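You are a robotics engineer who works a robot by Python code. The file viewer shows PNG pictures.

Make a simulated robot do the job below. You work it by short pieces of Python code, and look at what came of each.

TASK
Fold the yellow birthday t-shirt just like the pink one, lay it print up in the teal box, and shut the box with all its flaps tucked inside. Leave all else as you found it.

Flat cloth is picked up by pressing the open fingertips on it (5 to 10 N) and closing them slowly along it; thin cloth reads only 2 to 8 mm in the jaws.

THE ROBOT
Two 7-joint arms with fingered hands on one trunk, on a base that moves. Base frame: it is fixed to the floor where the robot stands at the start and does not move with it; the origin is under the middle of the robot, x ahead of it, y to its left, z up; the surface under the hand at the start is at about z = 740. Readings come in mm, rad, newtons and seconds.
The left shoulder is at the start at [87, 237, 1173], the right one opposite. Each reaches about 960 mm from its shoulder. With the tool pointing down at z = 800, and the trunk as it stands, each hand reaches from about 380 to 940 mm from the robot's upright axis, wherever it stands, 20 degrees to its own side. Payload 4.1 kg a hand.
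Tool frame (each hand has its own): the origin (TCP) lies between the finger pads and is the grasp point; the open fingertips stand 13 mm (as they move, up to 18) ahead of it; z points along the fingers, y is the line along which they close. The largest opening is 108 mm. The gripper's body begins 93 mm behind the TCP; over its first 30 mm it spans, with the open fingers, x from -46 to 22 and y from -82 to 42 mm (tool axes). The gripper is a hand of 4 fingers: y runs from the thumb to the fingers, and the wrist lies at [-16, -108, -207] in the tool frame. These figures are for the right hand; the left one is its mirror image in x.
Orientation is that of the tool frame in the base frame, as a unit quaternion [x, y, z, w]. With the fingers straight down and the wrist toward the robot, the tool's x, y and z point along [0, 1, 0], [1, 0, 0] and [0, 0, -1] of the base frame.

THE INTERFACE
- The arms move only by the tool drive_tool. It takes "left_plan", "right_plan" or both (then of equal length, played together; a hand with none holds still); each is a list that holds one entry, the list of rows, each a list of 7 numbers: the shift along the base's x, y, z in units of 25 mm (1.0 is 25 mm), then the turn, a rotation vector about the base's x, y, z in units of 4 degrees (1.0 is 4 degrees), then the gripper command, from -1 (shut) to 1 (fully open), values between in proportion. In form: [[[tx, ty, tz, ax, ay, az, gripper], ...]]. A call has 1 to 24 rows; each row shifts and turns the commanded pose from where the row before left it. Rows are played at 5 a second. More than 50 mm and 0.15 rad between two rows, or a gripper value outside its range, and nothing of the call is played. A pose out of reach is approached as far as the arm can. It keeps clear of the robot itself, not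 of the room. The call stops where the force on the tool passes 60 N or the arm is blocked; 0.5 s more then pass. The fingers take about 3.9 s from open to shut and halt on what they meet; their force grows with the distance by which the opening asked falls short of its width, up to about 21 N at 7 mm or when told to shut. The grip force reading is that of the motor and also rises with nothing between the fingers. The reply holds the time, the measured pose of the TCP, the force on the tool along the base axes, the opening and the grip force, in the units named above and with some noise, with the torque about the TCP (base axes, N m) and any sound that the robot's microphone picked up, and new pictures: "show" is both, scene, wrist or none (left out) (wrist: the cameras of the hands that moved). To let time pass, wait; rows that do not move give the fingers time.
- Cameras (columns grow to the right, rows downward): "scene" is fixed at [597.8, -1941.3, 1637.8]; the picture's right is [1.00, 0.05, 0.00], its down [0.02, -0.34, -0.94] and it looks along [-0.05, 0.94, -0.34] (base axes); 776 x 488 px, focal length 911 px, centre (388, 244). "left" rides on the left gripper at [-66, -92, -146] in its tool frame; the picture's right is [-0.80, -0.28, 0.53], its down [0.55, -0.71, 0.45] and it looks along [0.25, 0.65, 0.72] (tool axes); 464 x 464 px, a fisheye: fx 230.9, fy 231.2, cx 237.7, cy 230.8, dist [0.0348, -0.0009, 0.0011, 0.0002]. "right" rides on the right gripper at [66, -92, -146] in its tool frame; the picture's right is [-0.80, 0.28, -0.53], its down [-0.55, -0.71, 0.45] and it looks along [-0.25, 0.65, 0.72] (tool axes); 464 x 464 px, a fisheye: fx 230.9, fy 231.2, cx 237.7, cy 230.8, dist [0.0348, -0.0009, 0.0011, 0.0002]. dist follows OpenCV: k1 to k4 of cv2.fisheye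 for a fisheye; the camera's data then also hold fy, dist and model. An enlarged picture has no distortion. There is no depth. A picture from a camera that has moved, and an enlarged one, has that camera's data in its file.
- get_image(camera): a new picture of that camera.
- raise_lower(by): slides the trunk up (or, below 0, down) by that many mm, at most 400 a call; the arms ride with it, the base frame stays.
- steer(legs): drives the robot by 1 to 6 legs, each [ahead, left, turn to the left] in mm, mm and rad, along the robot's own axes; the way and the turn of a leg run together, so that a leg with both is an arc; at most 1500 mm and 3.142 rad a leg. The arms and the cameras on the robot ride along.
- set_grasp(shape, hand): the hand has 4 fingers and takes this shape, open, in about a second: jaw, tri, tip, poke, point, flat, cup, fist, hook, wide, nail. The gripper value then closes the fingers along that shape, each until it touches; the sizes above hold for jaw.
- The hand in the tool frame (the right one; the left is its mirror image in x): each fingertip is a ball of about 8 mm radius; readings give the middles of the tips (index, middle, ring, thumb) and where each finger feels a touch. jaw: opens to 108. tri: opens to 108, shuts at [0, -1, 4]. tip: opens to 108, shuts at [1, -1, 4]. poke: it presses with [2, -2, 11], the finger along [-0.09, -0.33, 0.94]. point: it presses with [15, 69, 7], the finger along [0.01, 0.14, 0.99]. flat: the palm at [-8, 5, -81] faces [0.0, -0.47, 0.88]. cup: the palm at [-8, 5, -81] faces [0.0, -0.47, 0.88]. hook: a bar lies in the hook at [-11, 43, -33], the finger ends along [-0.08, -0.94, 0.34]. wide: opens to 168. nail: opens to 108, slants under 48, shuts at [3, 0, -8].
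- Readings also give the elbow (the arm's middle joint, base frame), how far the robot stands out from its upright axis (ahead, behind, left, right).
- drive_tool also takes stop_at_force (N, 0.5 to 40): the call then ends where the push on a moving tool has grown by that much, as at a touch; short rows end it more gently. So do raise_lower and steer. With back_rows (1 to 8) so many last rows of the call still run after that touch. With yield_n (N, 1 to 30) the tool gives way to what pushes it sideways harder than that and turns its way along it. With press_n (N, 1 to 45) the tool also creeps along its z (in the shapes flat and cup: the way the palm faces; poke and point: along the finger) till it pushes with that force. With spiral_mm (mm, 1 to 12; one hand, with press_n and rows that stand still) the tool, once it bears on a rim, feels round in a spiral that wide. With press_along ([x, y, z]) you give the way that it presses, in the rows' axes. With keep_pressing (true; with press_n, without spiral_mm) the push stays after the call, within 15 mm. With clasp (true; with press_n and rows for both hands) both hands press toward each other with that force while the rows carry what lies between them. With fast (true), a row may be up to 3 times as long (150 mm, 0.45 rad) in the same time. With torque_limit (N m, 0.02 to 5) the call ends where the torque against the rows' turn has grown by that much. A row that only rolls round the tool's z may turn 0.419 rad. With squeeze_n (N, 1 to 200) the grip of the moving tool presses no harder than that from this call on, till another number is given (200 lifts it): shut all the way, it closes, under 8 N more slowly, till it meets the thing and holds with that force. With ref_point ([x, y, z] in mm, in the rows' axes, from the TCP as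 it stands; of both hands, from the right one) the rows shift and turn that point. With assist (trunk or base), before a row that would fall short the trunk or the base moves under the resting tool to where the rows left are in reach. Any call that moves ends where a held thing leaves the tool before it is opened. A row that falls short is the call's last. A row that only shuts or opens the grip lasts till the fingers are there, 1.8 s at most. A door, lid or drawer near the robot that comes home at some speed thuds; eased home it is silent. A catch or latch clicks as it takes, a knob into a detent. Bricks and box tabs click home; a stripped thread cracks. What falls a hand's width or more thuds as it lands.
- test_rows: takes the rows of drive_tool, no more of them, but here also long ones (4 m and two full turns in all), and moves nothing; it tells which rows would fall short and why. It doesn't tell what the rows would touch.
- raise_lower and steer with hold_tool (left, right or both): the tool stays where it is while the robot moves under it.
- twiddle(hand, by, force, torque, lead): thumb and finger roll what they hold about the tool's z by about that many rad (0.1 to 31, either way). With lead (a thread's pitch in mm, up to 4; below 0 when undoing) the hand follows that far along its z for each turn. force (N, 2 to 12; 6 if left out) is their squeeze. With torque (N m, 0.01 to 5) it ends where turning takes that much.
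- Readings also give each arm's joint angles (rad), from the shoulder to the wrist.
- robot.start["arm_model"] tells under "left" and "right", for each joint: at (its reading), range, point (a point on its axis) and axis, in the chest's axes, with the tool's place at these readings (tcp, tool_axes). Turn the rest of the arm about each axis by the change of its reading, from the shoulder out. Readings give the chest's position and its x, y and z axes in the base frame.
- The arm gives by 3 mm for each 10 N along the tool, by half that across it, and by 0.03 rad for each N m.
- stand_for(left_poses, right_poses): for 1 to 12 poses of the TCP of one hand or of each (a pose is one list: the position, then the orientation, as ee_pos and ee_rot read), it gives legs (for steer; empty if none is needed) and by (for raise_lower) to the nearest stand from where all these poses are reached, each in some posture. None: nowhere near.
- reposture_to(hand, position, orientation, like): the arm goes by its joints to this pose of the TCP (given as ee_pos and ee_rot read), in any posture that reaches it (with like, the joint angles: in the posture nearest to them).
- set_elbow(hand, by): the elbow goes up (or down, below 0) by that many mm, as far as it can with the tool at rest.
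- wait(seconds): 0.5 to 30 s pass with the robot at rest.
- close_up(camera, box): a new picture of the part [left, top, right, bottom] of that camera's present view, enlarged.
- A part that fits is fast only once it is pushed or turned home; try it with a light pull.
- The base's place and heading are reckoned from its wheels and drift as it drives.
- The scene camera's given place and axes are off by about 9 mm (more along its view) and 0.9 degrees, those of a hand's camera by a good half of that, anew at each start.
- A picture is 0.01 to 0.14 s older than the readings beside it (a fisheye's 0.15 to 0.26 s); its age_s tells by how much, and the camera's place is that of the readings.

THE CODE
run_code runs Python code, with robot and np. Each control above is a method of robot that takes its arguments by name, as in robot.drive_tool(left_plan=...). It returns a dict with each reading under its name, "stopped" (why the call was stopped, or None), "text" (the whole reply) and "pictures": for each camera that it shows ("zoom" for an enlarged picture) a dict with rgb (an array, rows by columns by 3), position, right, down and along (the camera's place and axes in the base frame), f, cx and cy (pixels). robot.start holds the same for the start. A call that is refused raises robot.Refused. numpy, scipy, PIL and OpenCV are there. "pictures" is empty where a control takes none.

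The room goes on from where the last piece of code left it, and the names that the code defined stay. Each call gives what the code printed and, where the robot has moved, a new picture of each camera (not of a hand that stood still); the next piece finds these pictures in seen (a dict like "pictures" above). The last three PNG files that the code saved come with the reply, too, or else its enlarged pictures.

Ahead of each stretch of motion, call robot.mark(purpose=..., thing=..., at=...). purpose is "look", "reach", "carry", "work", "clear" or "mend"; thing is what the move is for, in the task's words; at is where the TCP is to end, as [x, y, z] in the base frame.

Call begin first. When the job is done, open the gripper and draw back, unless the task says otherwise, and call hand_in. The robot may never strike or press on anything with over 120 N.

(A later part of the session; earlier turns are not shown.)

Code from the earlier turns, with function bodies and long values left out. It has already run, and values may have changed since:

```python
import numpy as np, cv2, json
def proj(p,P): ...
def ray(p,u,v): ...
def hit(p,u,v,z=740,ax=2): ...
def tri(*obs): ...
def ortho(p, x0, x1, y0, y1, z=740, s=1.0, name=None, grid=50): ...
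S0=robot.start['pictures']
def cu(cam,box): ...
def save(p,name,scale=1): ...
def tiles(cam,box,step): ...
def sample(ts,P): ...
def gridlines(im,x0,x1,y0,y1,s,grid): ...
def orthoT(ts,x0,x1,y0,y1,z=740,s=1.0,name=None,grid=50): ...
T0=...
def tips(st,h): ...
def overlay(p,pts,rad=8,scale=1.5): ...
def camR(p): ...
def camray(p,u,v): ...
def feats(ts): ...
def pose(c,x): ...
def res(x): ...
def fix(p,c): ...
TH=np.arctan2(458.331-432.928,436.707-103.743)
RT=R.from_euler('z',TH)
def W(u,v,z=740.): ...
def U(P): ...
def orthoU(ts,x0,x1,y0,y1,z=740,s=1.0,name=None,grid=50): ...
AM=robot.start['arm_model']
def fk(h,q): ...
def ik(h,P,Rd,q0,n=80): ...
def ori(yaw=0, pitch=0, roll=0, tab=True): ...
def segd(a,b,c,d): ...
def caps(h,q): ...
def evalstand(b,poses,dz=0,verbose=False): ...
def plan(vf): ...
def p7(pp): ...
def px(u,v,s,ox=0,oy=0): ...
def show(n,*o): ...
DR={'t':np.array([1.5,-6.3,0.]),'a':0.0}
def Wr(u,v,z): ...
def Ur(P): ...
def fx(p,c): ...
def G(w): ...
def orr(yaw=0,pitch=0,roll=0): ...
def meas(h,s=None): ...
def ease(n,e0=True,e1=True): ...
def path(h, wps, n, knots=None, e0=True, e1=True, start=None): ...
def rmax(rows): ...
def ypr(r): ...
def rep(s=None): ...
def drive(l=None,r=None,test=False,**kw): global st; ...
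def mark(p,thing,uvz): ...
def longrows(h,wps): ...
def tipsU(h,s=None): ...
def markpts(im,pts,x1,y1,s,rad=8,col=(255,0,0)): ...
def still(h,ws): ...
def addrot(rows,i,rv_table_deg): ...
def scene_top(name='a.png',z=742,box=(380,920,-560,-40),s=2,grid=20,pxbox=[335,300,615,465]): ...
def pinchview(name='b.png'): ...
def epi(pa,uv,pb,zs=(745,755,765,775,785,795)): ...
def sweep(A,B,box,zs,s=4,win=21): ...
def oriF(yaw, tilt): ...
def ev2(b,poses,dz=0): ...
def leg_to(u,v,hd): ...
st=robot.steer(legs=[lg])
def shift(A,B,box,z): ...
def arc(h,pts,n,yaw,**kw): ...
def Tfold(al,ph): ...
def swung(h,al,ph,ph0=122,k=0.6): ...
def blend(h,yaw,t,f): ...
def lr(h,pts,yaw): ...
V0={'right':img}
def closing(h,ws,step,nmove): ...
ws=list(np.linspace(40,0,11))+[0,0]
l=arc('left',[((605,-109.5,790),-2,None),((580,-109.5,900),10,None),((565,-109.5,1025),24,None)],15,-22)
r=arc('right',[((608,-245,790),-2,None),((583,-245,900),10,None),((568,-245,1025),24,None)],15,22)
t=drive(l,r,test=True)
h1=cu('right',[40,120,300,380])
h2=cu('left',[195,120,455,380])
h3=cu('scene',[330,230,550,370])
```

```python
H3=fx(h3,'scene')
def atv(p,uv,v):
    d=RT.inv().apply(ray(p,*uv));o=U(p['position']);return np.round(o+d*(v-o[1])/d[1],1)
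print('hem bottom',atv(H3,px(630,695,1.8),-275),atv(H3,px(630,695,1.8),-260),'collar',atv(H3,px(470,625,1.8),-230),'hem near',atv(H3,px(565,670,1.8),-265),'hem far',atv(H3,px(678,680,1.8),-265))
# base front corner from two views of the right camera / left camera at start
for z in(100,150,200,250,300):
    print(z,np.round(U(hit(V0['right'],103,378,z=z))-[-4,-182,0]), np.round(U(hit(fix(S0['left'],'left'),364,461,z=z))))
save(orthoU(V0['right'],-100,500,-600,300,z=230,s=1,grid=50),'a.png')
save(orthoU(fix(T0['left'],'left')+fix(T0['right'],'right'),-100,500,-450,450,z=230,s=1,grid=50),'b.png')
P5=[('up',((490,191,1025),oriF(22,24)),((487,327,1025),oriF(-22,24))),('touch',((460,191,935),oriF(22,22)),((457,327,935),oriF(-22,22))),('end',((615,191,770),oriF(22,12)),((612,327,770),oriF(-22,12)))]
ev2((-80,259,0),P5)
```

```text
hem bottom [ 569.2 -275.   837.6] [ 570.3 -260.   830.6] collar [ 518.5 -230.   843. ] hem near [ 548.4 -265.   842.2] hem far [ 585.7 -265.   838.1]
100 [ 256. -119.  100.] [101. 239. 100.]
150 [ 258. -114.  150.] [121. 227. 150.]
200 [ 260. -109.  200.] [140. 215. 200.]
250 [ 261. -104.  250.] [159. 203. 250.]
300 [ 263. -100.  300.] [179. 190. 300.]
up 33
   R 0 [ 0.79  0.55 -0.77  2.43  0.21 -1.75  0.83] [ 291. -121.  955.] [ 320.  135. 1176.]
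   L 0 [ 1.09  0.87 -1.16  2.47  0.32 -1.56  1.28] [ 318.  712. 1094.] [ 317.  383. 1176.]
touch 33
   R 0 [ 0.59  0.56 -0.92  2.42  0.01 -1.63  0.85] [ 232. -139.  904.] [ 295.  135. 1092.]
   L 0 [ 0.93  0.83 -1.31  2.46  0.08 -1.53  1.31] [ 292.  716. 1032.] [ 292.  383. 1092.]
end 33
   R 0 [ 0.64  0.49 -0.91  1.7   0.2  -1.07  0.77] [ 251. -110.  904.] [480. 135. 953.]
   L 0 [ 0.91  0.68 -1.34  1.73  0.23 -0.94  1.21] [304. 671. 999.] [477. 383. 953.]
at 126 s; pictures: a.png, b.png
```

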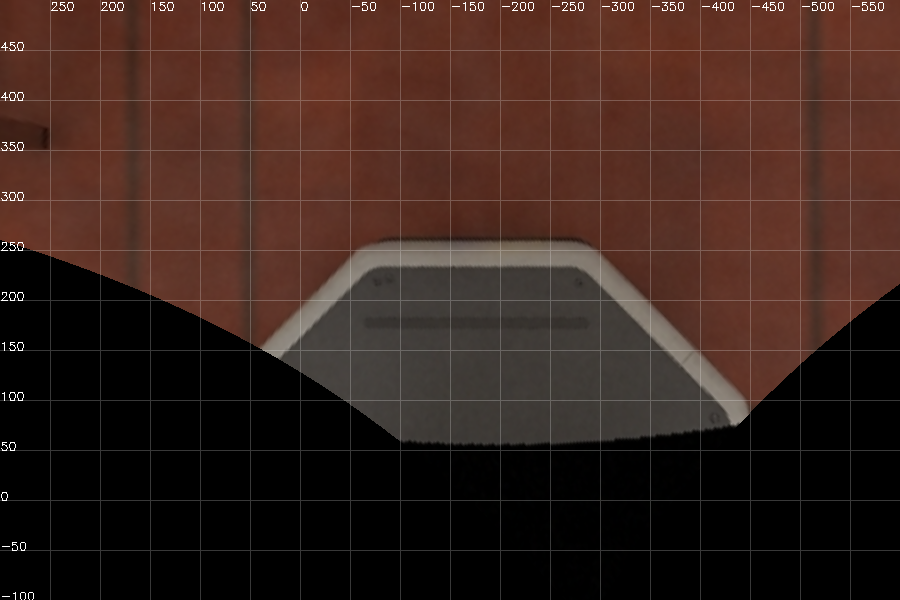

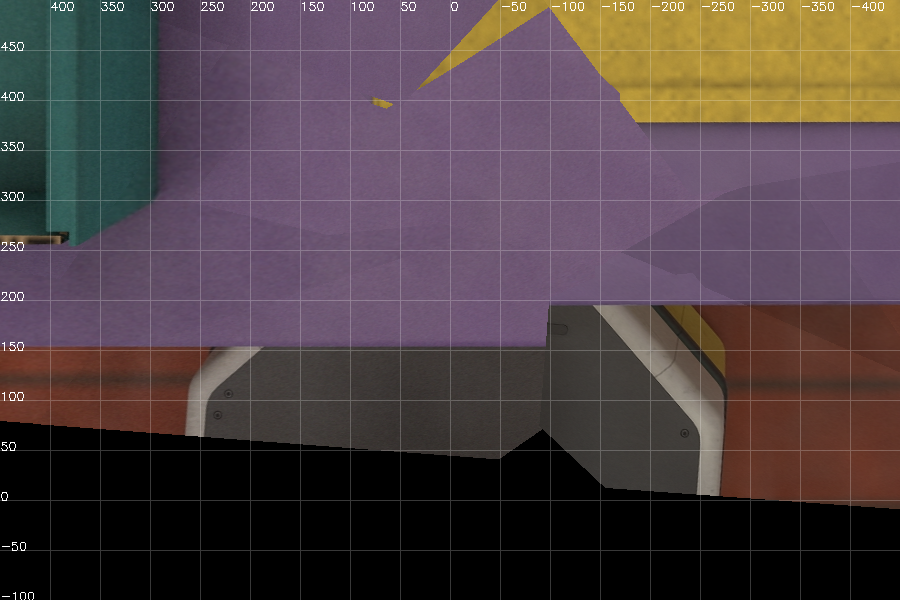

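```python
import inspect
p=robot.get_image(camera='scene')
pic=p['pictures']['scene']
save(pic,'s0.png',2)
print(st['text'])
```

```text
t: 124.1
left_ee_pos: [572.3, -70.8, 1022.4]
left_ee_rot: [0.79, 0.578, 0.176, 0.106]
left_wrist_force: [-0.4, -1.3, -1.9]
left_wrist_torque: [-0.05, -0.22, -0.19]
left_width: 6.1
left_grip_force: 21.3
left_shape: jaw
left_fingertips: [[-8.2, 13.9, 5.4], [10.2, 13.3, 4.8], [27.2, 6.0, 1.0], [-2.3, -3.3, 0.9]]
left_joint angles: [0.915, 0.724, -0.93, 2.45, 0.283, -1.672, 1.042]
left_elbow: [359.0, 268.0, 1017.0]
right_ee_pos: [585.9, -207.6, 1023.3]
right_ee_rot: [0.518, 0.831, 0.121, 0.164]
right_wrist_force: [-0.6, 4.2, -0.8]
right_wrist_torque: [-0.37, -0.41, -0.28]
right_width: 7.8
right_grip_force: 20.8
right_shape: jaw
right_fingertips: [[7.6, 14.1, 5.1], [-9.8, 13.6, 5.0], [-26.5, 5.8, 1.4], [1.5, -5.7, 1.3]]
right_joint angles: [0.771, 0.487, -0.728, 2.409, 0.194, -1.777, 0.761]
right_elbow: [400.0, -518.0, 940.0]
left joints allow a turn about the tool's z of: [4.712, -0.524]
right joints allow a turn about the tool's z of: [0.349, -4.712]
trunk travel left (down, up): [-671.0, 269.0]
robot x, y, heading: [11.3, -184.1, 0.075]
stands out: [620.0, 290.0, 500.0, 440.0]
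chest position: [12.5, -183.6, 1163.5]
chest axes: [[0.9973, 0.0727, -0.0039], [-0.0727, 0.9974, -0.0002], [0.0039, 0.0004, 1.0]]
at 126 s; pictures: s0.png
```

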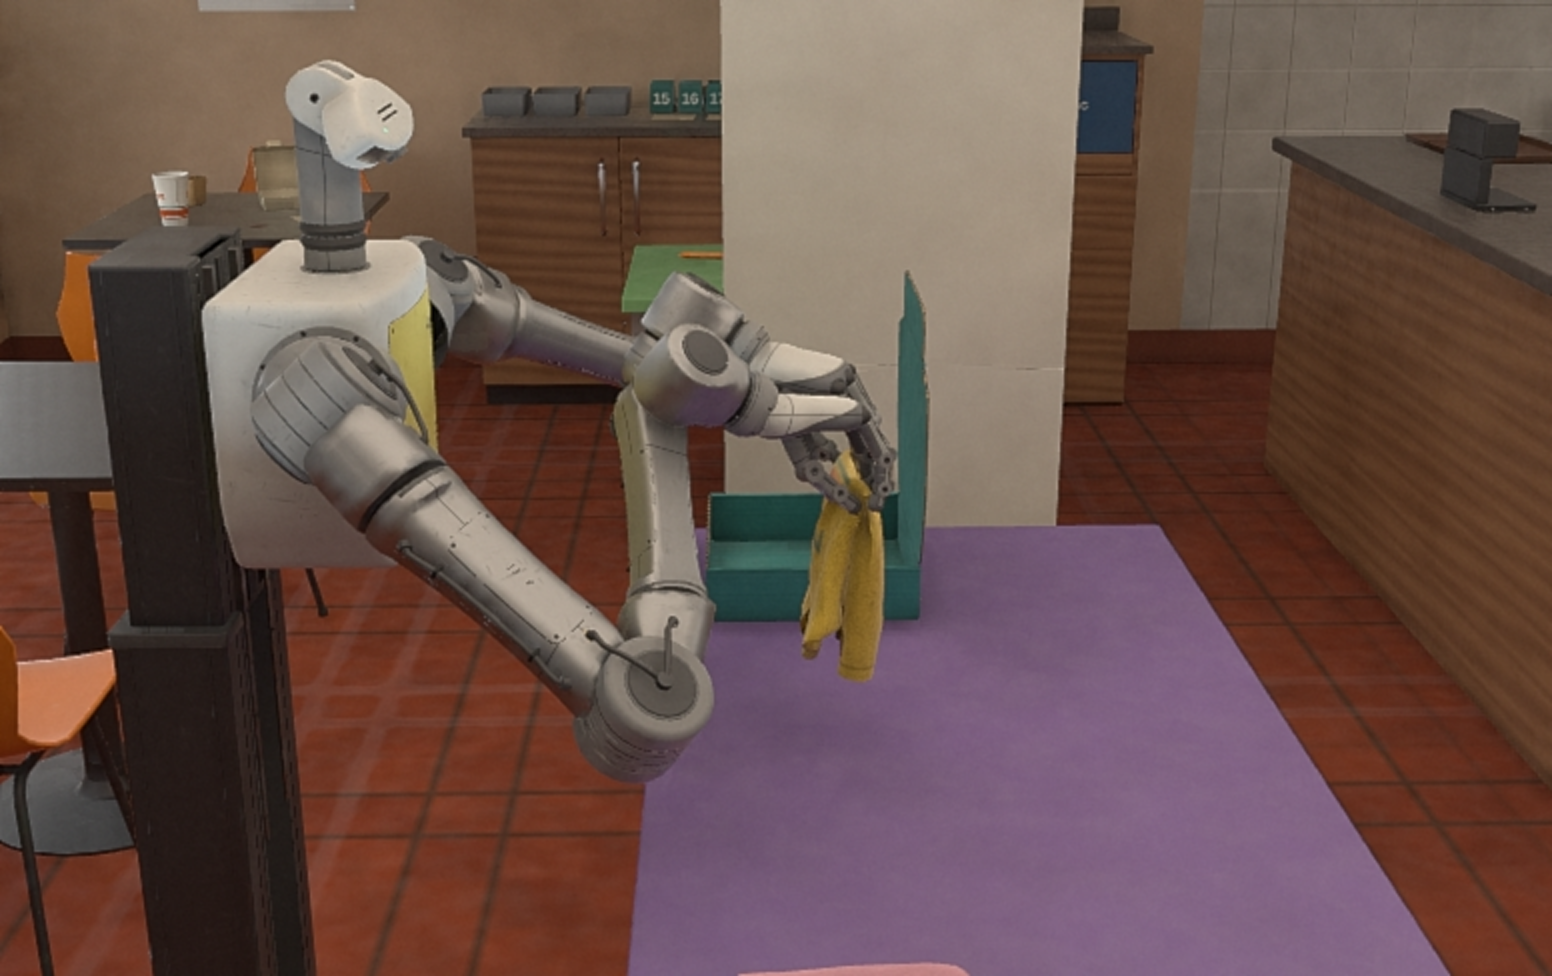

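```python
print(DR, TH)
print(leg_to(-80,259,0))
print(meas('left'),meas('right'))
```

```text
{'t': array([ 0.5, -6.3,  0. ]), 'a': 0.0} 0.07614602073101416
[-77.01278600613095, 437.0821173294445, 0.0011460207310141635]
(array([ 572.3,  -70.8, 1022.4]), Rotation.from_matrix(array([[ 0.27 ,  0.876,  0.4  ],
                            [ 0.95 , -0.31 ,  0.036],
                            [ 0.155,  0.371, -0.916]]))) (array([ 585.9, -207.6, 1023.3]), Rotation.from_matrix(array([[-0.41 ,  0.821,  0.398],
                            [ 0.9  ,  0.434,  0.031],
                            [-0.147,  0.371, -0.917]])))
at 126 s; pictures: none, as the robot has not moved
```

```python
mark('carry','yellow birthday t-shirt',(612,196,775))
lg=leg_to(-80,259,0)
st=robot.steer(legs=[lg]); rep()
print(st['text'])
```

```text
t 129.4 stopped: None
left [ 490.2  339.  1022.1] ypr [-23.8  21.8   9.6] F [-1.1 -2.  -1.9] w 4.1 gf 21.1 q [0.915, 0.724, -0.93, 2.452, 0.283, -1.674, 1.042] elb [ 305.  694. 1016.]
   tips [[-8.5, 13.9, 5.2], [9.7, 12.4, 6.3], [27.1, 4.7, 1.1], [-2.3, -3.3, 0.9]]
right [ 493.3  202.  1023.2] ypr [23.7 22.1 -9.3] F [0.4 3.5 0.2] w 7.0 gf 20.7 q [0.77, 0.489, -0.733, 2.41, 0.183, -1.773, 0.761] elb [285. -94. 939.]
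   tips [[9.2, 14.6, 5.3], [-9.8, 13.6, 5.0], [-26.3, 5.3, 1.0], [1.5, -5.7, 1.3]]
t: 129.4
left_ee_pos: [464.0, 369.1, 1022.1]
left_ee_rot: [0.79, 0.578, 0.176, 0.106]
left_wrist_force: [-0.9, -2.1, -1.9]
left_wrist_torque: [0.09, -0.28, 0.1]
left_width: 4.1
left_grip_force: 21.1
left_shape: jaw
left_fingertips: [[-8.5, 13.9, 5.2], [9.7, 12.4, 6.3], [27.1, 4.7, 1.1], [-2.3, -3.3, 0.9]]
left_joint angles: [0.915, 0.724, -0.93, 2.452, 0.283, -1.674, 1.042]
left_elbow: [252.0, 709.0, 1016.0]
right_ee_pos: [477.5, 232.7, 1023.2]
right_ee_rot: [0.517, 0.831, 0.123, 0.167]
right_wrist_force: [0.1, 3.5, 0.2]
right_wrist_torque: [-0.42, -0.1, -0.19]
right_width: 7.0
right_grip_force: 20.7
right_shape: jaw
right_fingertips: [[9.2, 14.6, 5.3], [-9.8, 13.6, 5.0], [-26.3, 5.3, 1.0], [1.5, -5.7, 1.3]]
right_joint angles: [0.77, 0.489, -0.733, 2.41, 0.183, -1.773, 0.761]
right_elbow: [292.0, -78.0, 939.0]
trunk travel left (down, up): [-670.0, 270.0]
robot x, y, heading: [-102.3, 255.1, 0.073]
stands out: [620.0, 290.0, 500.0, 440.0]
chest position: [-95.6, 256.8, 1163.5]
chest axes: [[0.9974, 0.0723, -0.0039], [-0.0723, 0.9974, 0.0], [0.0039, 0.0003, 1.0]]
at 130 s; pictures: scene, right, left
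```

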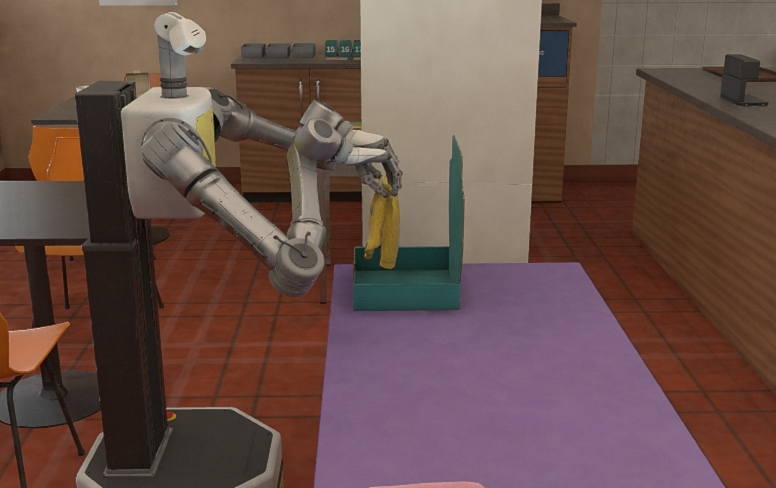

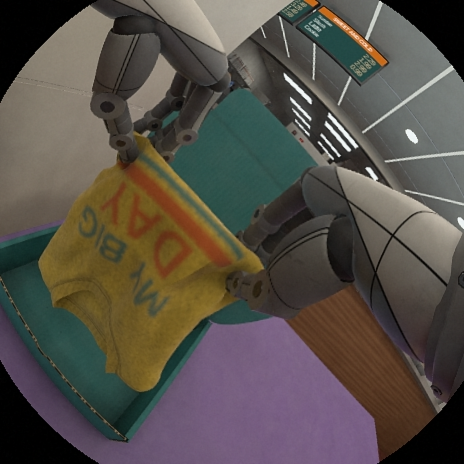

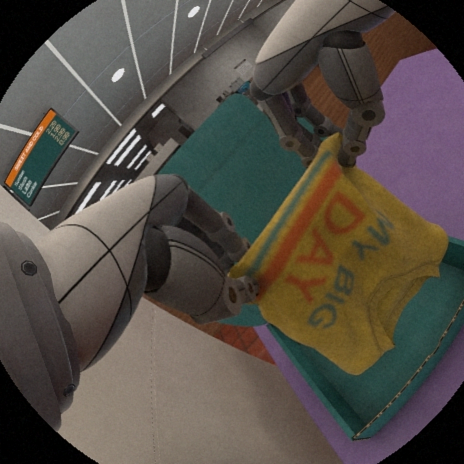

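```python
zr=cu('right',[60,330,200,464]); zl=cu('left',[290,330,430,464]); zs=cu('scene',[340,120,480,320])
from PIL import Image, ImageDraw
def ann(z,cam,pts,name,sc=1):
    q=fx(z,cam); im=Image.fromarray(q['rgb']).resize((q['rgb'].shape[1]*sc,q['rgb'].shape[0]*sc),Image.LANCZOS); d=ImageDraw.Draw(im)
    for P in pts:
        x,y=proj(q,W(*P)); x=(x+.5)*sc; y=(y+.5)*sc
        d.ellipse([x-3,y-3,x+3,y+3],outline=(255,0,0))
    im.save(name); return q
BP=[(406,113,809),(406,406,809),(406,113,739),(406,406,739),(673,113,809),(673,113,739),(673,406,809)]
qr=ann(zr,'right',BP,'a.png'); ql=ann(zl,'left',BP,'b.png'); qs=ann(zs,'scene',BP,'c.png')
print(zr['rgb'].shape,zs['rgb'].shape)
```

```text
(464, 464, 3) (488, 776, 3)
at 130 s; pictures: a.png, b.png, c.png
```

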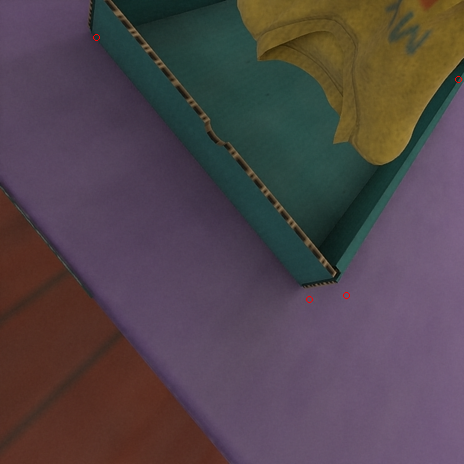

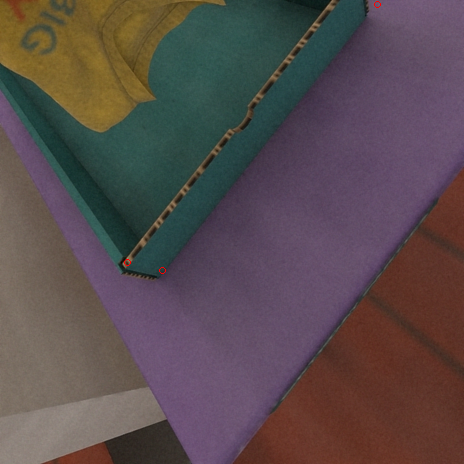

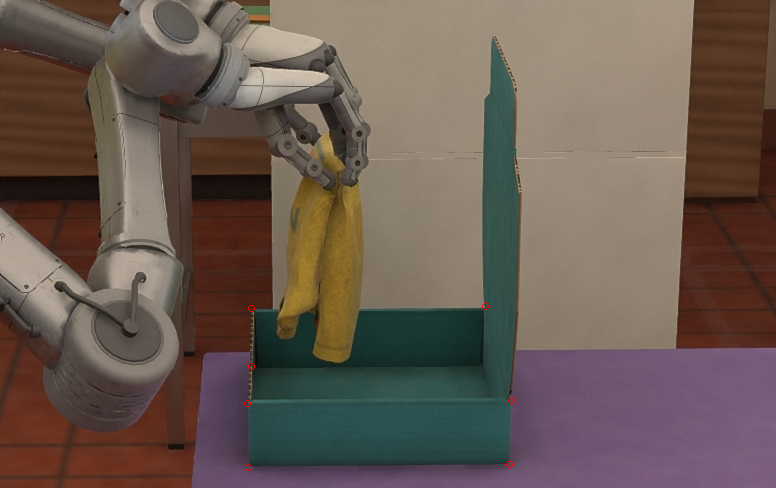

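```python
zr=cu('right',[100,400,160,460]); zl=cu('left',[325,400,385,460])
zr2=cu('right',[0,240,60,300]); zl2=cu('left',[404,250,464,310])
qr=ann(zr,'right',BP,'a.png'); ql=ann(zl,'left',BP,'b.png')
qr2=ann(zr2,'right',BP,'c.png'); ql2=ann(zl2,'left',BP,'d.png')
im=np.vstack([np.hstack([np.array(Image.open('a.png')),np.array(Image.open('b.png'))]),np.hstack([np.array(Image.open('c.png')),np.array(Image.open('d.png'))])])
Image.fromarray(np.clip(im*1.6,0,255).astype(np.uint8)).resize((1392,1392),Image.LANCZOS).save('e.png')
import os
for f in 'abcd': os.remove(f+'.png')
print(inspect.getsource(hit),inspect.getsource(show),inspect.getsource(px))
```

```text
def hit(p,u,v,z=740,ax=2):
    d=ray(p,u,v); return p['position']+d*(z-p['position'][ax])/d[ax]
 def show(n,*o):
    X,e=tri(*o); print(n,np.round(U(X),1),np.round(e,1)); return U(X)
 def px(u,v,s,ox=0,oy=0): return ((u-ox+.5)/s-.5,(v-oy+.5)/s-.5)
at 130 s; pictures: e.png
```

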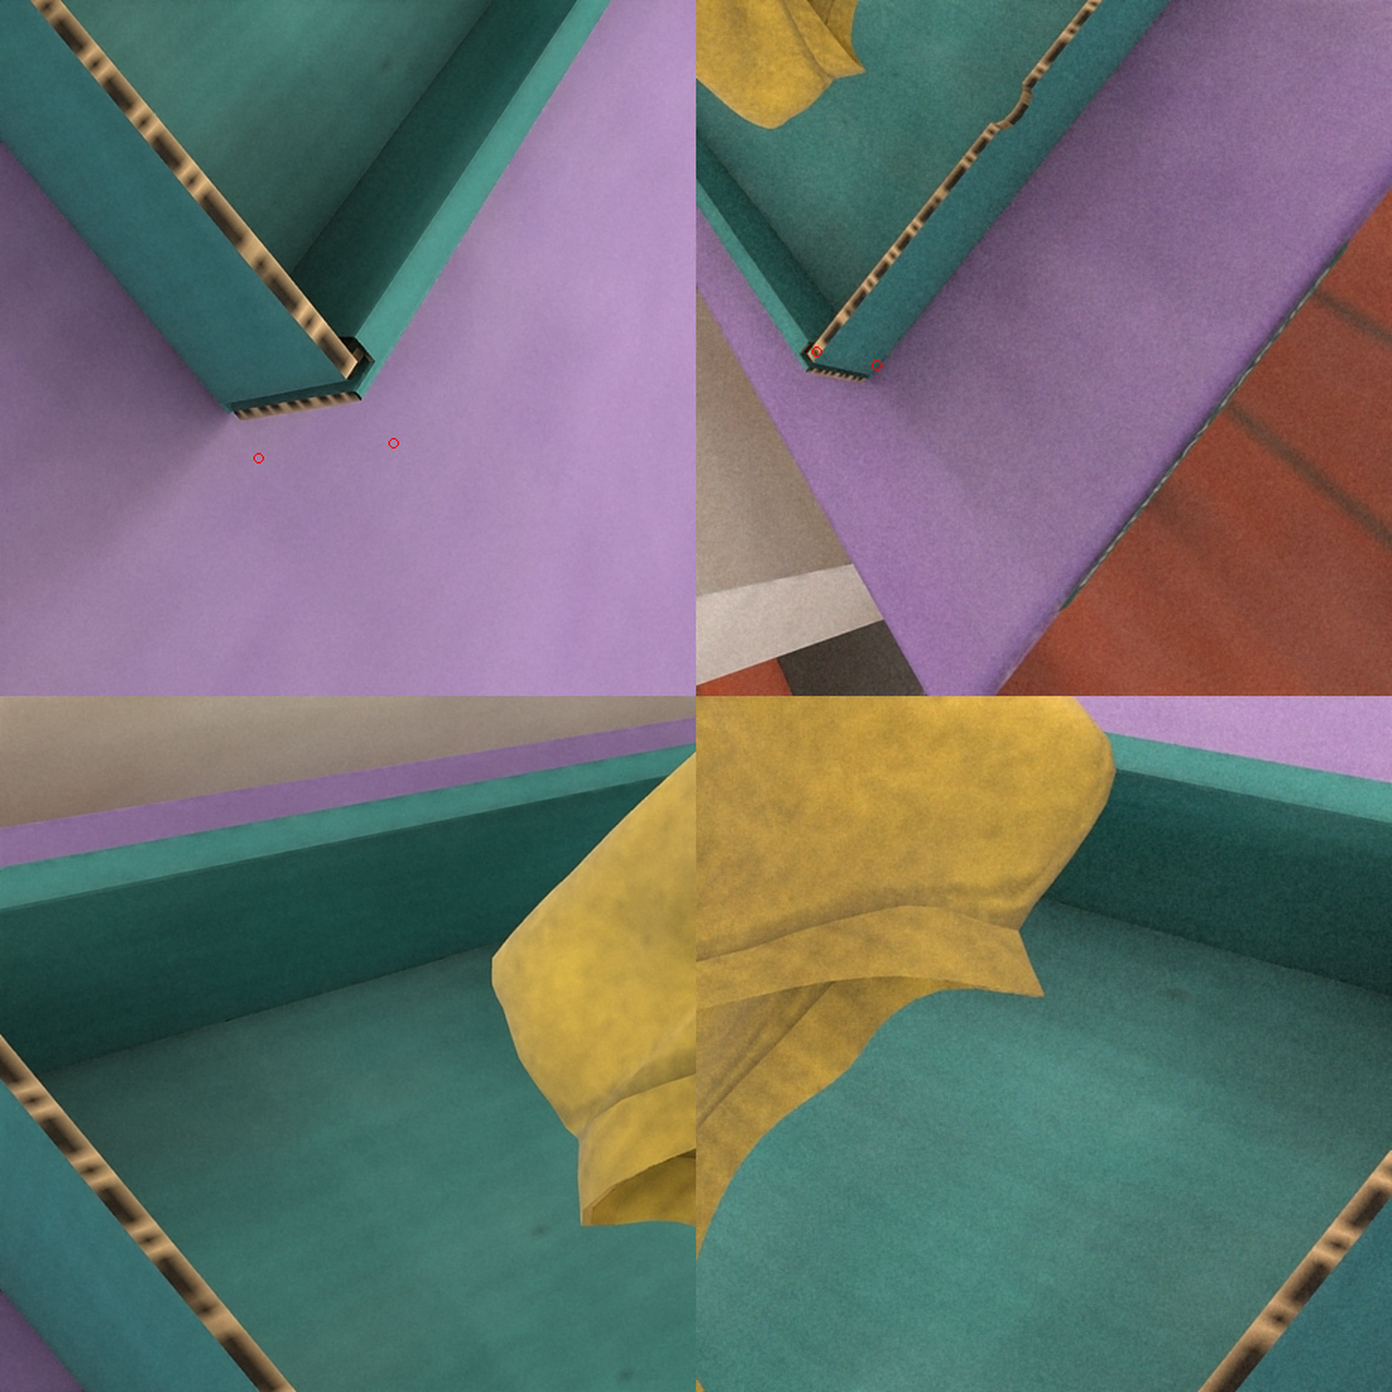

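```python
print('R top',U(hit(qr,*px(362,398,1.5),809)),'R bot',U(hit(qr,*px(239,419,1.5),739)))
print('L top',U(hit(ql,*px(808,371,1.5,696),809)),'L bot',U(hit(ql,*px(868,378,1.5,696),739)))
print('R front wall top',U(hit(qr,*px(45,3,1.5),809)),U(hit(qr,*px(352,368,1.5),809)))
print('L front wall top',U(hit(ql,*px(1095,3,1.5,696),809)),U(hit(ql,*px(812,356,1.5,696),809)), 'notch',U(hit(ql,*px(1028,88,1.5,696),809)),U(hit(ql,*px(995,126,1.5,696),809)))
print('R side outer',U(hit(qr,*px(610,2,1.5),809)),U(hit(qr,*px(378,362,1.5),809)),'inner',U(hit(qr,*px(580,2,1.5),809)),U(hit(qr,*px(357,337,1.5),809)))
print('L side outer',U(hit(ql,*px(698,210,1.5,696),809)),U(hit(ql,*px(801,358,1.5,696),809)))
print('left wall from R cam',U(hit(qr2,*px(2,866,1.5,0,696),809)),U(hit(qr2,*px(690,745,1.5,0,696),809)),'inner',U(hit(qr2,*px(2,908,1.5,0,696),809)))
print('right wall from L cam',U(hit(ql2,*px(1110,735,1.5,696,696),809)),U(hit(ql2,*px(1390,783,1.5,696,696),809)),'inner',U(hit(ql2,*px(1390,822,1.5,696,696),809)))
print('front from R2',U(hit(qr2,*px(2,1052,1.5,0,696),809)),U(hit(qr2,*px(280,1388,1.5,0,696),809)))
print('front from L2',U(hit(ql2,*px(1390,1168,1.5,696,696),809)),U(hit(ql2,*px(1220,1388,1.5,696,696),809)))
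```

```text
R top [406.474 123.773 809.   ] R bot [407.31  122.239 739.   ]
L top [404.501 414.261 809.   ] L bot [405.443 413.455 739.   ]
R front wall top [406.916 227.913 809.   ] [407.844 129.102 809.   ]
L front wall top [406.55  211.176 809.   ] [406.107 408.997 809.   ] notch [406.212 258.947 809.   ] [406.675 280.941 809.   ]
R side outer [481.131 124.284 809.   ] [410.842 125.031 809.   ] inner [475.807 131.737 809.   ] [410.78  131.907 809.   ]
L side outer [466.644 416.322 809.   ] [407.997 413.668 809.   ]
left wall from R cam [419.69  415.516 809.   ] [527.86  414.993 809.   ] inner [416.641 406.859 809.   ]
right wall from L cam [470.635 125.156 809.   ] [434.325 124.391 809.   ] inner [431.264 132.533 809.   ]
front from R2 [406.848 379.051 809.   ] [407.195 303.551 809.   ]
front from L2 [407.406 195.995 809.   ] [406.818 242.097 809.   ]
at 130 s; pictures: none, as the robot has not moved
```

```python
DR['t']=DR['t']+np.array([0.3,10.2,0])
rep()
qr=fx(zr2,'right'); ql=fx(zl,'left')
qr2=fx(zr2,'right'); ql2=fx(zl2,'left')
show('left collar tip',(qr2,*px(581,1224,1.5,0,696)),(ql,*px(864,71,1.5,696)))
zs=cu('scene',[345,160,425,280]); qs=fx(zs,'scene'); save(qs,'a.png',2)
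zR=cu('right',[20,130,290,420]); zL=cu('left',[200,110,464,400]); qR=fx(zR,'right'); qL=fx(zL,'left')
save(np.hstack([qL['rgb'],qR['rgb']]),'b.png',2)
```

```text
t 129.4 stopped: None
left [ 489.9  328.8 1022.1] ypr [-23.8  21.8   9.6] F [-1.1 -2.  -1.9] w 4.1 gf 21.1 q [0.915, 0.724, -0.93, 2.452, 0.283, -1.674, 1.042] elb [ 304.  684. 1016.]
   tips [[-8.5, 13.9, 5.2], [9.7, 12.4, 6.3], [27.1, 4.7, 1.1], [-2.3, -3.3, 0.9]]
right [ 493.   191.8 1023.2] ypr [23.7 22.1 -9.3] F [0.4 3.5 0.2] w 7.0 gf 20.7 q [0.77, 0.489, -0.733, 2.41, 0.183, -1.773, 0.761] elb [ 284. -104.  939.]
   tips [[9.2, 14.6, 5.3], [-9.8, 13.6, 5.0], [-26.3, 5.3, 1.0], [1.5, -5.7, 1.3]]
left collar tip [437.5 287.6 840.4] [0.2 0.2]
at 130 s; pictures: a.png, b.png
```

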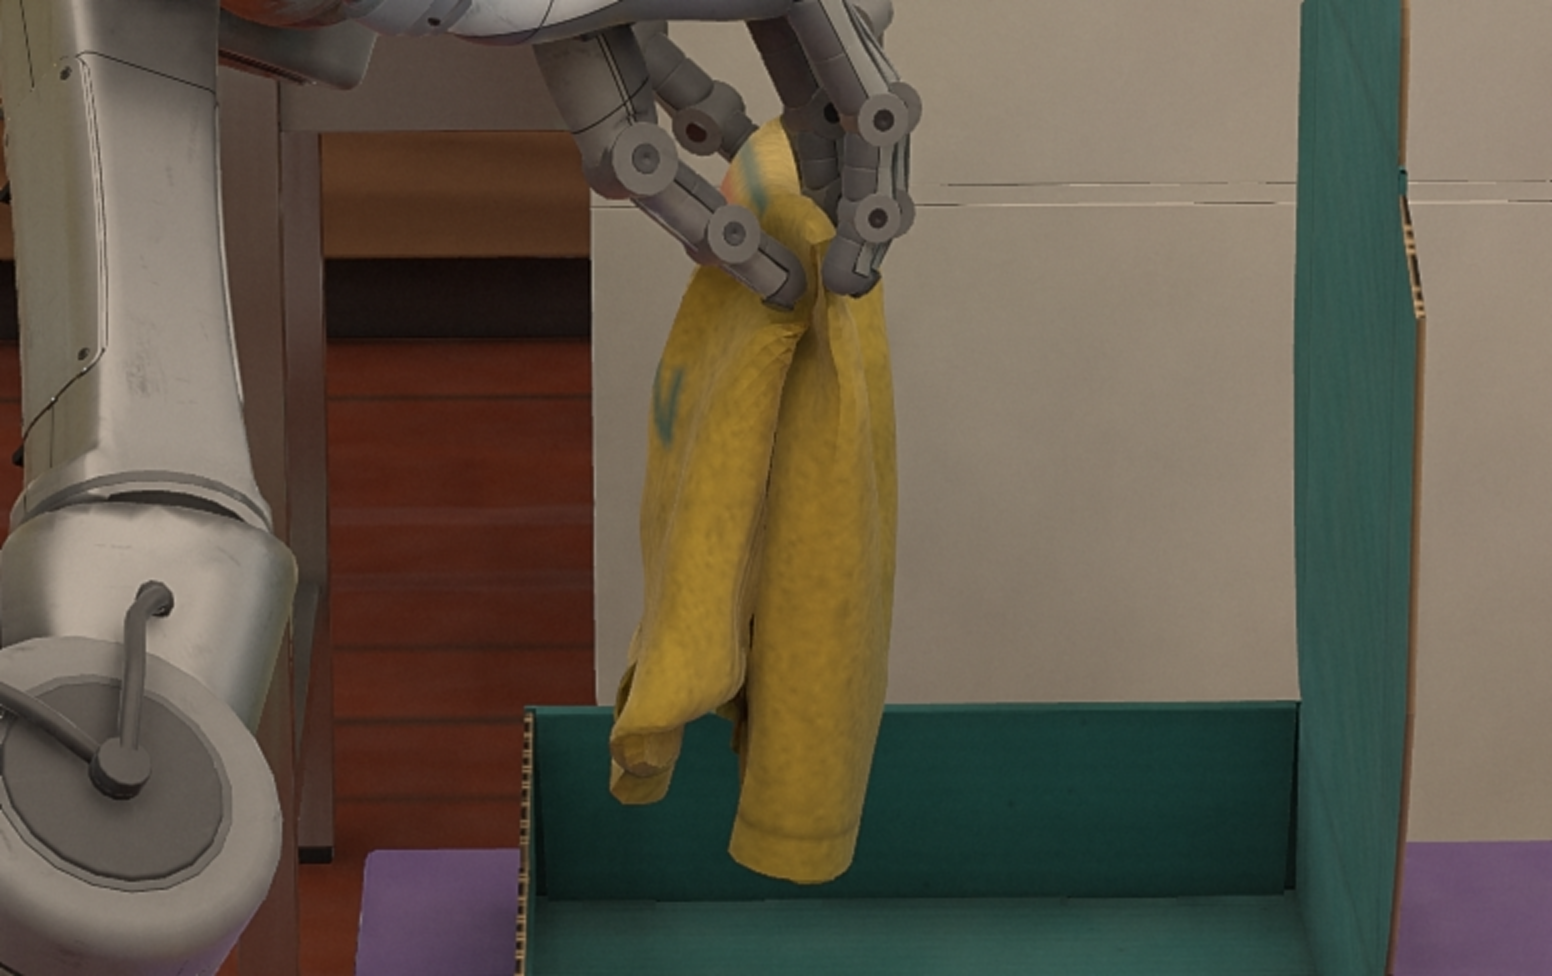

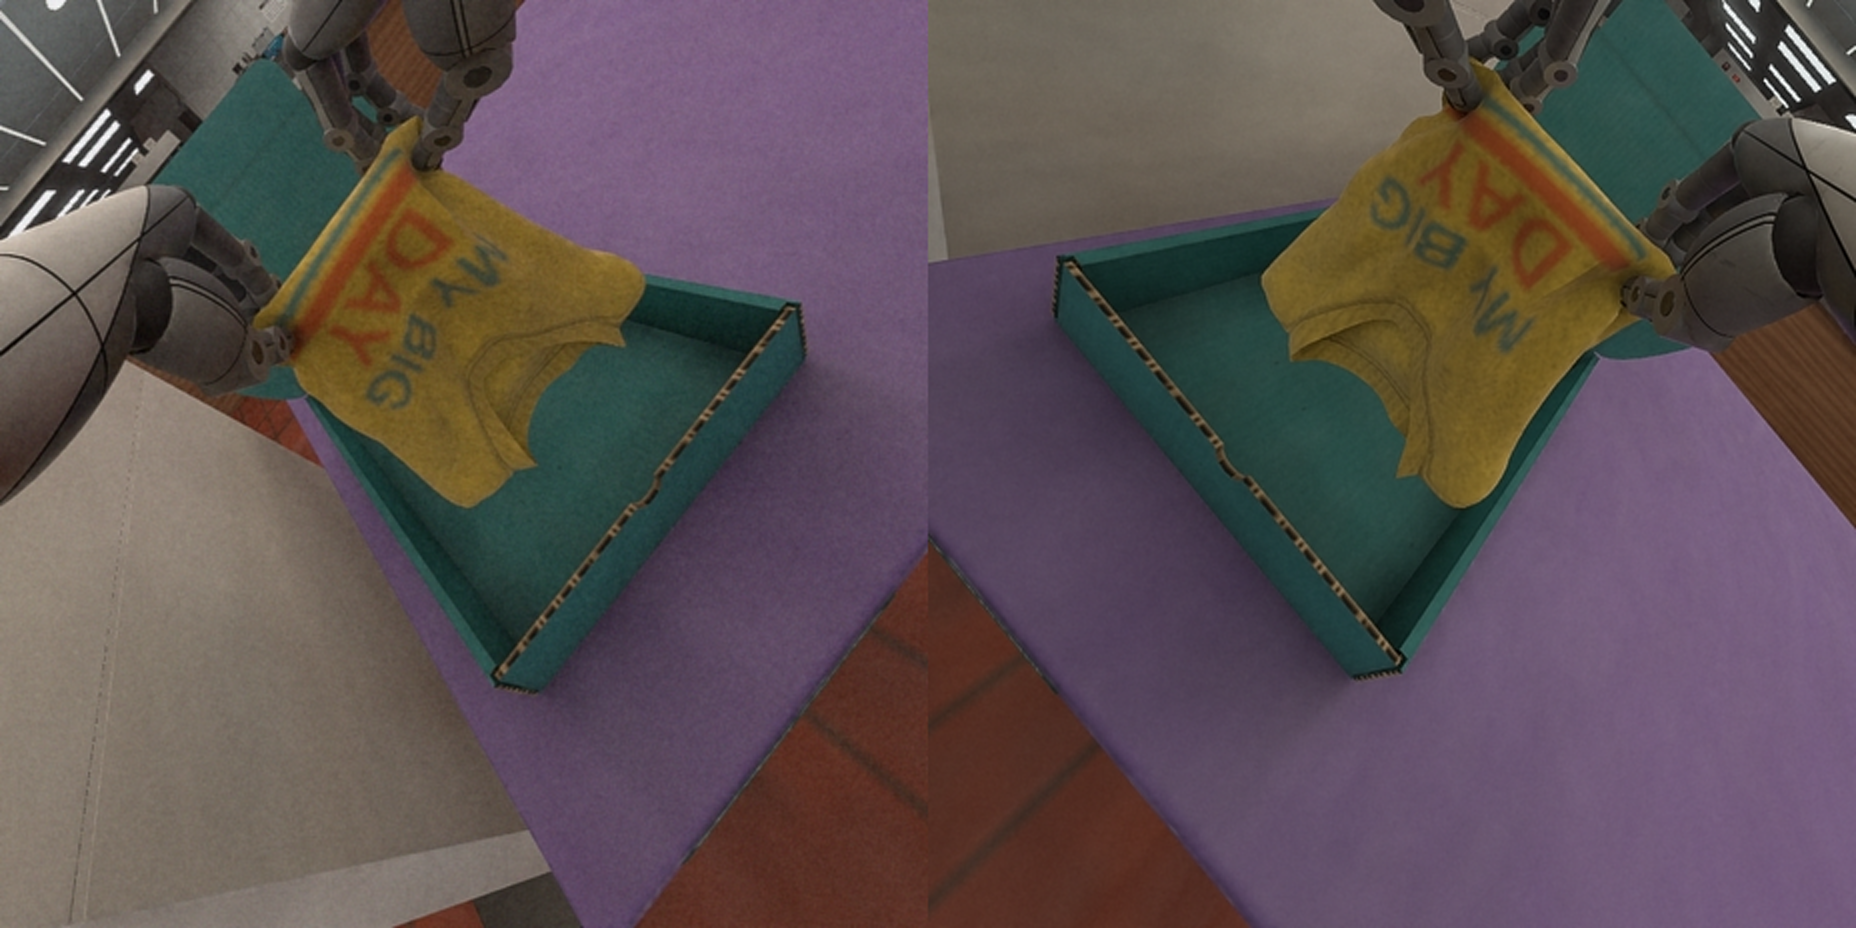

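```python
show('L collar',(qL,*px(537,467,2)),(qR,*px(1291,360,2,928)))
show('R collar',(qL,*px(626,345,2)),(qR,*px(1399,477,2,928)))
show('L shoulder',(qL,*px(470,507,2)),(qR,*px(1262,276,2,928)))
show('R shoulder',(qL,*px(643,272,2)),(qR,*px(1466,506,2,928)))
for nm,uv in dict(hemF=(732,850),hemB=(853,862),hemLow=(800,882),sh=(620,795),back=(897,500)).items():
    print(nm,[np.round(atv(qs,px(*uv,2),v)) for v in (170,260)])
b=(-80.8,254.8,0)
print(Ur(np.r_[st['robot x, y, heading'][:2],0]))
def PP(u,z,t,dv=0): return (((u+2,192+dv,z),oriF(22,t)),((u-1,329+dv,z),oriF(-22,t)))
ev2(b,[('a',*PP(470,940,24)),('b',*PP(520,880,24)),('c',*PP(570,810,22)),('d',*PP(615,770,18))])
```

```text
L collar [438.4 288.4 838. ] [0.3 0.3]
R collar [436.  194.5 854.6] [0.5 0.5]
L shoulder [442.2 335.3 861.6] [0.7 0.7]
R shoulder [436.3 161.7 889.1] [0.1 0.1]
hemF [array([474., 170., 842.]), array([475., 260., 809.])]
hemB [array([512., 170., 838.]), array([514., 260., 804.])]
hemLow [array([495., 170., 831.]), array([497., 260., 798.])]
sh [array([440., 170., 860.]), array([439., 260., 828.])]
back [array([525., 170., 955.]), array([528., 260., 926.])]
[-83.397 258.243   0.   ]
a 34
   R 0 [ 0.58  0.52 -0.89  2.38 -0.03 -1.6   0.8 ] [ 229. -129.  894.] [ 302.  136. 1091.]
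   L 0 [ 0.94  0.86 -1.31  2.44  0.05 -1.49  1.31] [ 289.  719. 1039.] [ 299.  385. 1091.]
b 34
   R 0 [ 0.53  0.52 -0.9   2.17 -0.06 -1.35  0.8 ] [ 214. -135.  885.] [ 352.  137. 1031.]
   L 0 [ 0.88  0.83 -1.33  2.21 -0.03 -1.28  1.31] [ 280.  715. 1016.] [ 349.  385. 1031.]
c 34
   R 0 [ 0.53  0.5  -0.9   1.91 -0.06 -1.12  0.81] [ 212. -125.  879.] [407. 137. 967.]
   L 0 [ 0.84  0.76 -1.35  1.94 -0.05 -1.07  1.32] [279. 697. 993.] [404. 385. 967.]
d 34
   R 0 [ 0.59  0.46 -0.91  1.69  0.04 -1.    0.79] [ 235. -108.  888.] [463. 136. 938.]
   L 0 [ 0.88  0.7  -1.36  1.72  0.05 -0.92  1.3 ] [294. 674. 991.] [460. 385. 938.]
at 130 s; pictures: none, as the robot has not moved
```

```python
def both(pts,n,dv=5,**kw):
    l=arc('left',[((u-1.5,328.8+dv*f,z),t,w) for (u,z),t,w,f in pts],n,-22,**kw)
    r=arc('right',[((u+1.5,191.8+dv*f,z+1),t,w) for (u,z),t,w,f in pts],n,22,**kw)
    return l,r
for tl in (0,8,16,24):
    l,r=both([((430,1022),tl,None,.5),((378,1010),tl,None,1),((378,945),tl,None,1)],12)
    print(tl); drive(l,r,test=True)
b=(-190,258,0)
ev2(b,[('a',*PP(380,1020,24)),('a',*PP(380,940,24)),('b',*PP(490,900,24)),('c',*PP(545,820,22)),('d',*PP(620,770,22))])
print({h:AM[h]['range'] for h in AM})
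```

```text
0
[(np.float64(26.2), np.float64(0.078)), (np.float64(26.6), np.float64(0.078))]
left hand would fall short: row 8 (row 8: joint 3, 4 at its end (1 is at the shoulder); short by 24.0 mm and 0.0 rad; another posture of the arm reaches the last pose; with assist the robot looks for a place from which the rows are in reach)
right hand would fall short: row 8 (row 8: joint 3, 4 at its end (1 is at the shoulder); short by 13.0 mm and 0.0 rad; another posture of the arm reaches the last pose; with assist the robot looks for a place from which the rows are in reach)
left fingertips at the last pose, as now bent (base frame): [[361.0, 353.0, 940.0], [365.0, 371.0, 939.0], [363.0, 390.0, 944.0], [346.0, 365.0, 944.0]]
right fingertips at the last pose, as now bent (base frame): [[372.0, 244.0, 941.0], [381.0, 227.0, 941.0], [380.0, 208.0, 945.0], [358.0, 229.0, 945.0]]
8
[(np.float64(23.2), np.float64(0.064)), (np.float64(23.6), np.float64(0.065))]
left hand would fall short: row 5, 6, 7, 8 (row 5: joint 4, 6 at its end (1 is at the shoulder); short by 8.0 mm and 0.035 rad; another posture of the arm reaches the last pose; with assist the robot looks for a place from which the rows are in reach)
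right hand would fall short: row 6, 7, 8 (row 6: joint 4, 6 at its end (1 is at the shoulder); short by 20.0 mm and 0.0 rad; another posture of the arm reaches the last pose; with assist the robot looks for a place from which the rows are in reach)
left fingertips at the last pose, as now bent (base frame): [[361.0, 353.0, 942.0], [366.0, 371.0, 941.0], [363.0, 390.0, 946.0], [346.0, 365.0, 943.0]]
right fingertips at the last pose, as now bent (base frame): [[373.0, 244.0, 942.0], [381.0, 227.0, 943.0], [380.0, 208.0, 947.0], [359.0, 229.0, 944.0]]
16
[(np.float64(22.1), np.float64(0.038)), (np.float64(22.2), np.float64(0.039))]
left hand would fall short: row 4, 5, 6, 7 (row 4: joint 4, 6 at its end (1 is at the shoulder); short by 10.0 mm and 0.017 rad; the last pose is in reach with the trunk moved by 50.0 mm; with assist the robot looks for a place from which the rows are in reach)
right hand would fall short: row 4, 5, 6, 7 (row 4: joint 4, 6 at its end (1 is at the shoulder); short by 3.0 mm and 0.0 rad; the last pose is in reach with the trunk moved by -50.0 mm; with assist the robot looks for a place from which the rows are in reach)
left fingertips at the last pose, as now bent (base frame): [[361.0, 353.0, 943.0], [366.0, 371.0, 944.0], [362.0, 390.0, 948.0], [346.0, 365.0, 943.0]]
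right fingertips at the last pose, as now bent (base frame): [[373.0, 244.0, 944.0], [381.0, 227.0, 946.0], [380.0, 208.0, 949.0], [359.0, 229.0, 943.0]]
24
[(np.float64(22.1), np.float64(0.002)), (np.float64(22.2), np.float64(0.001))]
left hand would fall short: row 5, 6, 7 (row 5: the arm would meet the robot's body; short by 10.0 mm and 0.0 rad; the last pose is in reach with the trunk moved by 50.0 mm; with assist the robot looks for a place from which the rows are in reach)
right hand would fall short: row 6, 7 (row 6: the arm would meet the robot's body; short by 21.0 mm and 0.0 rad; the last pose is in reach with the trunk moved by 50.0 mm; with assist the robot looks for a place from which the rows are in reach)
left fingertips at the last pose, as now bent (base frame): [[362.0, 353.0, 944.0], [366.0, 371.0, 946.0], [362.0, 390.0, 950.0], [346.0, 365.0, 942.0]]
right fingertips at the last pose, as now bent (base frame): [[374.0, 244.0, 945.0], [381.0, 227.0, 948.0], [379.0, 208.0, 951.0], [359.0, 229.0, 943.0]]
a 34
   R 0 [ 0.81  0.58 -0.82  2.42  0.21 -1.72  0.87] [ 183. -132.  965.] [ 212.  136. 1171.]
   L 0 [ 1.08  0.88 -1.16  2.46  0.31 -1.55  1.27] [ 205.  715. 1091.] [ 209.  385. 1171.]
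a 34
   R 0 [ 0.65  0.59 -0.93  2.35  0.03 -1.54  0.88] [ 137. -147.  922.] [ 212.  136. 1091.]
   L 0 [ 0.94  0.84 -1.28  2.38  0.08 -1.45  1.28] [ 182.  718. 1038.] [ 209.  385. 1091.]
b 34
   R 0 [ 0.71  0.57 -0.89  1.98  0.09 -1.23  0.84] [ 157. -135.  934.] [ 322.  136. 1051.]
   L 0 [ 0.96  0.79 -1.26  2.01  0.12 -1.14  1.23] [ 195.  699. 1036.] [ 319.  385. 1051.]
c 34
   R 0 [ 0.7   0.5  -0.92  1.67  0.07 -0.98  0.83] [ 158. -111.  921.] [382. 136. 977.]
   L 0 [ 0.92  0.69 -1.29  1.69  0.08 -0.91  1.22] [ 198.  669. 1004.] [379. 385. 977.]
d 34
   R 0 [ 0.79  0.39 -0.94  1.26  0.09 -0.72  0.8 ] [184. -64. 930.] [457. 136. 927.]
   L 0 [ 0.95  0.54 -1.3   1.28  0.08 -0.66  1.2 ] [215. 616. 989.] [454. 385. 927.]
{'left': [[-1.15192, 2.96706], [-0.40143, 2.56563], [-2.56563, 2.56563], [0.03491, 2.51327], [-2.86234, 2.86234], [-2.00713, 2.00713], [-3.00197, 3.00197]], 'right': [[-1.15192, 2.96706], [-0.40143, 2.56563], [-2.56563, 2.56563], [0.03491, 2.51327], [-2.86234, 2.86234], [-2.00713, 2.00713], [-3.00197, 3.00197]]}
at 130 s; pictures: scene
```

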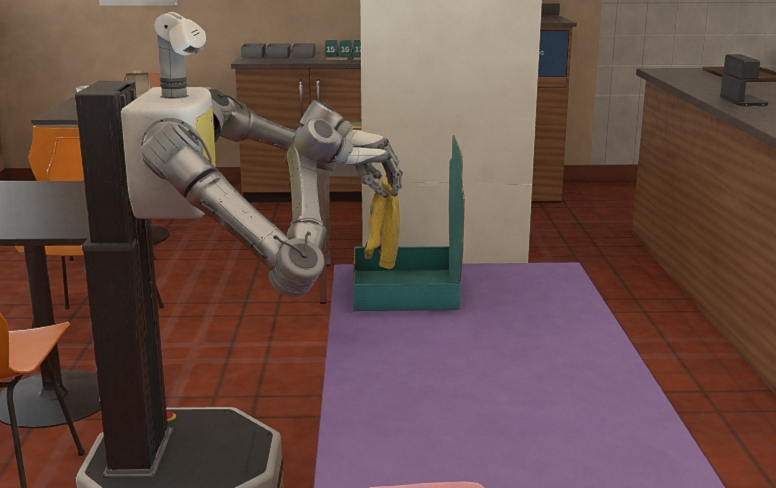

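```python
zs=cu('scene',[0,170,300,488]); qs=fx(zs,'scene'); save(qs,'a.png',2)
p=fx(seen['scene'],'scene')
print('chair foot',U(hit(p,83,452,0)),'seat corner',U(hit(p,68,324,450)),U(hit(p,45,375,450)),'table corner',U(hit(p,85,245,740)),U(hit(p,85,182,740)),'disc',U(hit(p,90,410,10)))
```

```text
chair foot [-506.822  679.6      0.   ] seat corner [-514.228  710.468  450.   ] [-470.277  355.69   450.   ] table corner [-408.669  640.405  740.   ] [-621.244 1377.645  740.   ] disc [-557.51   943.881   10.   ]
at 130 s; pictures: a.png
```

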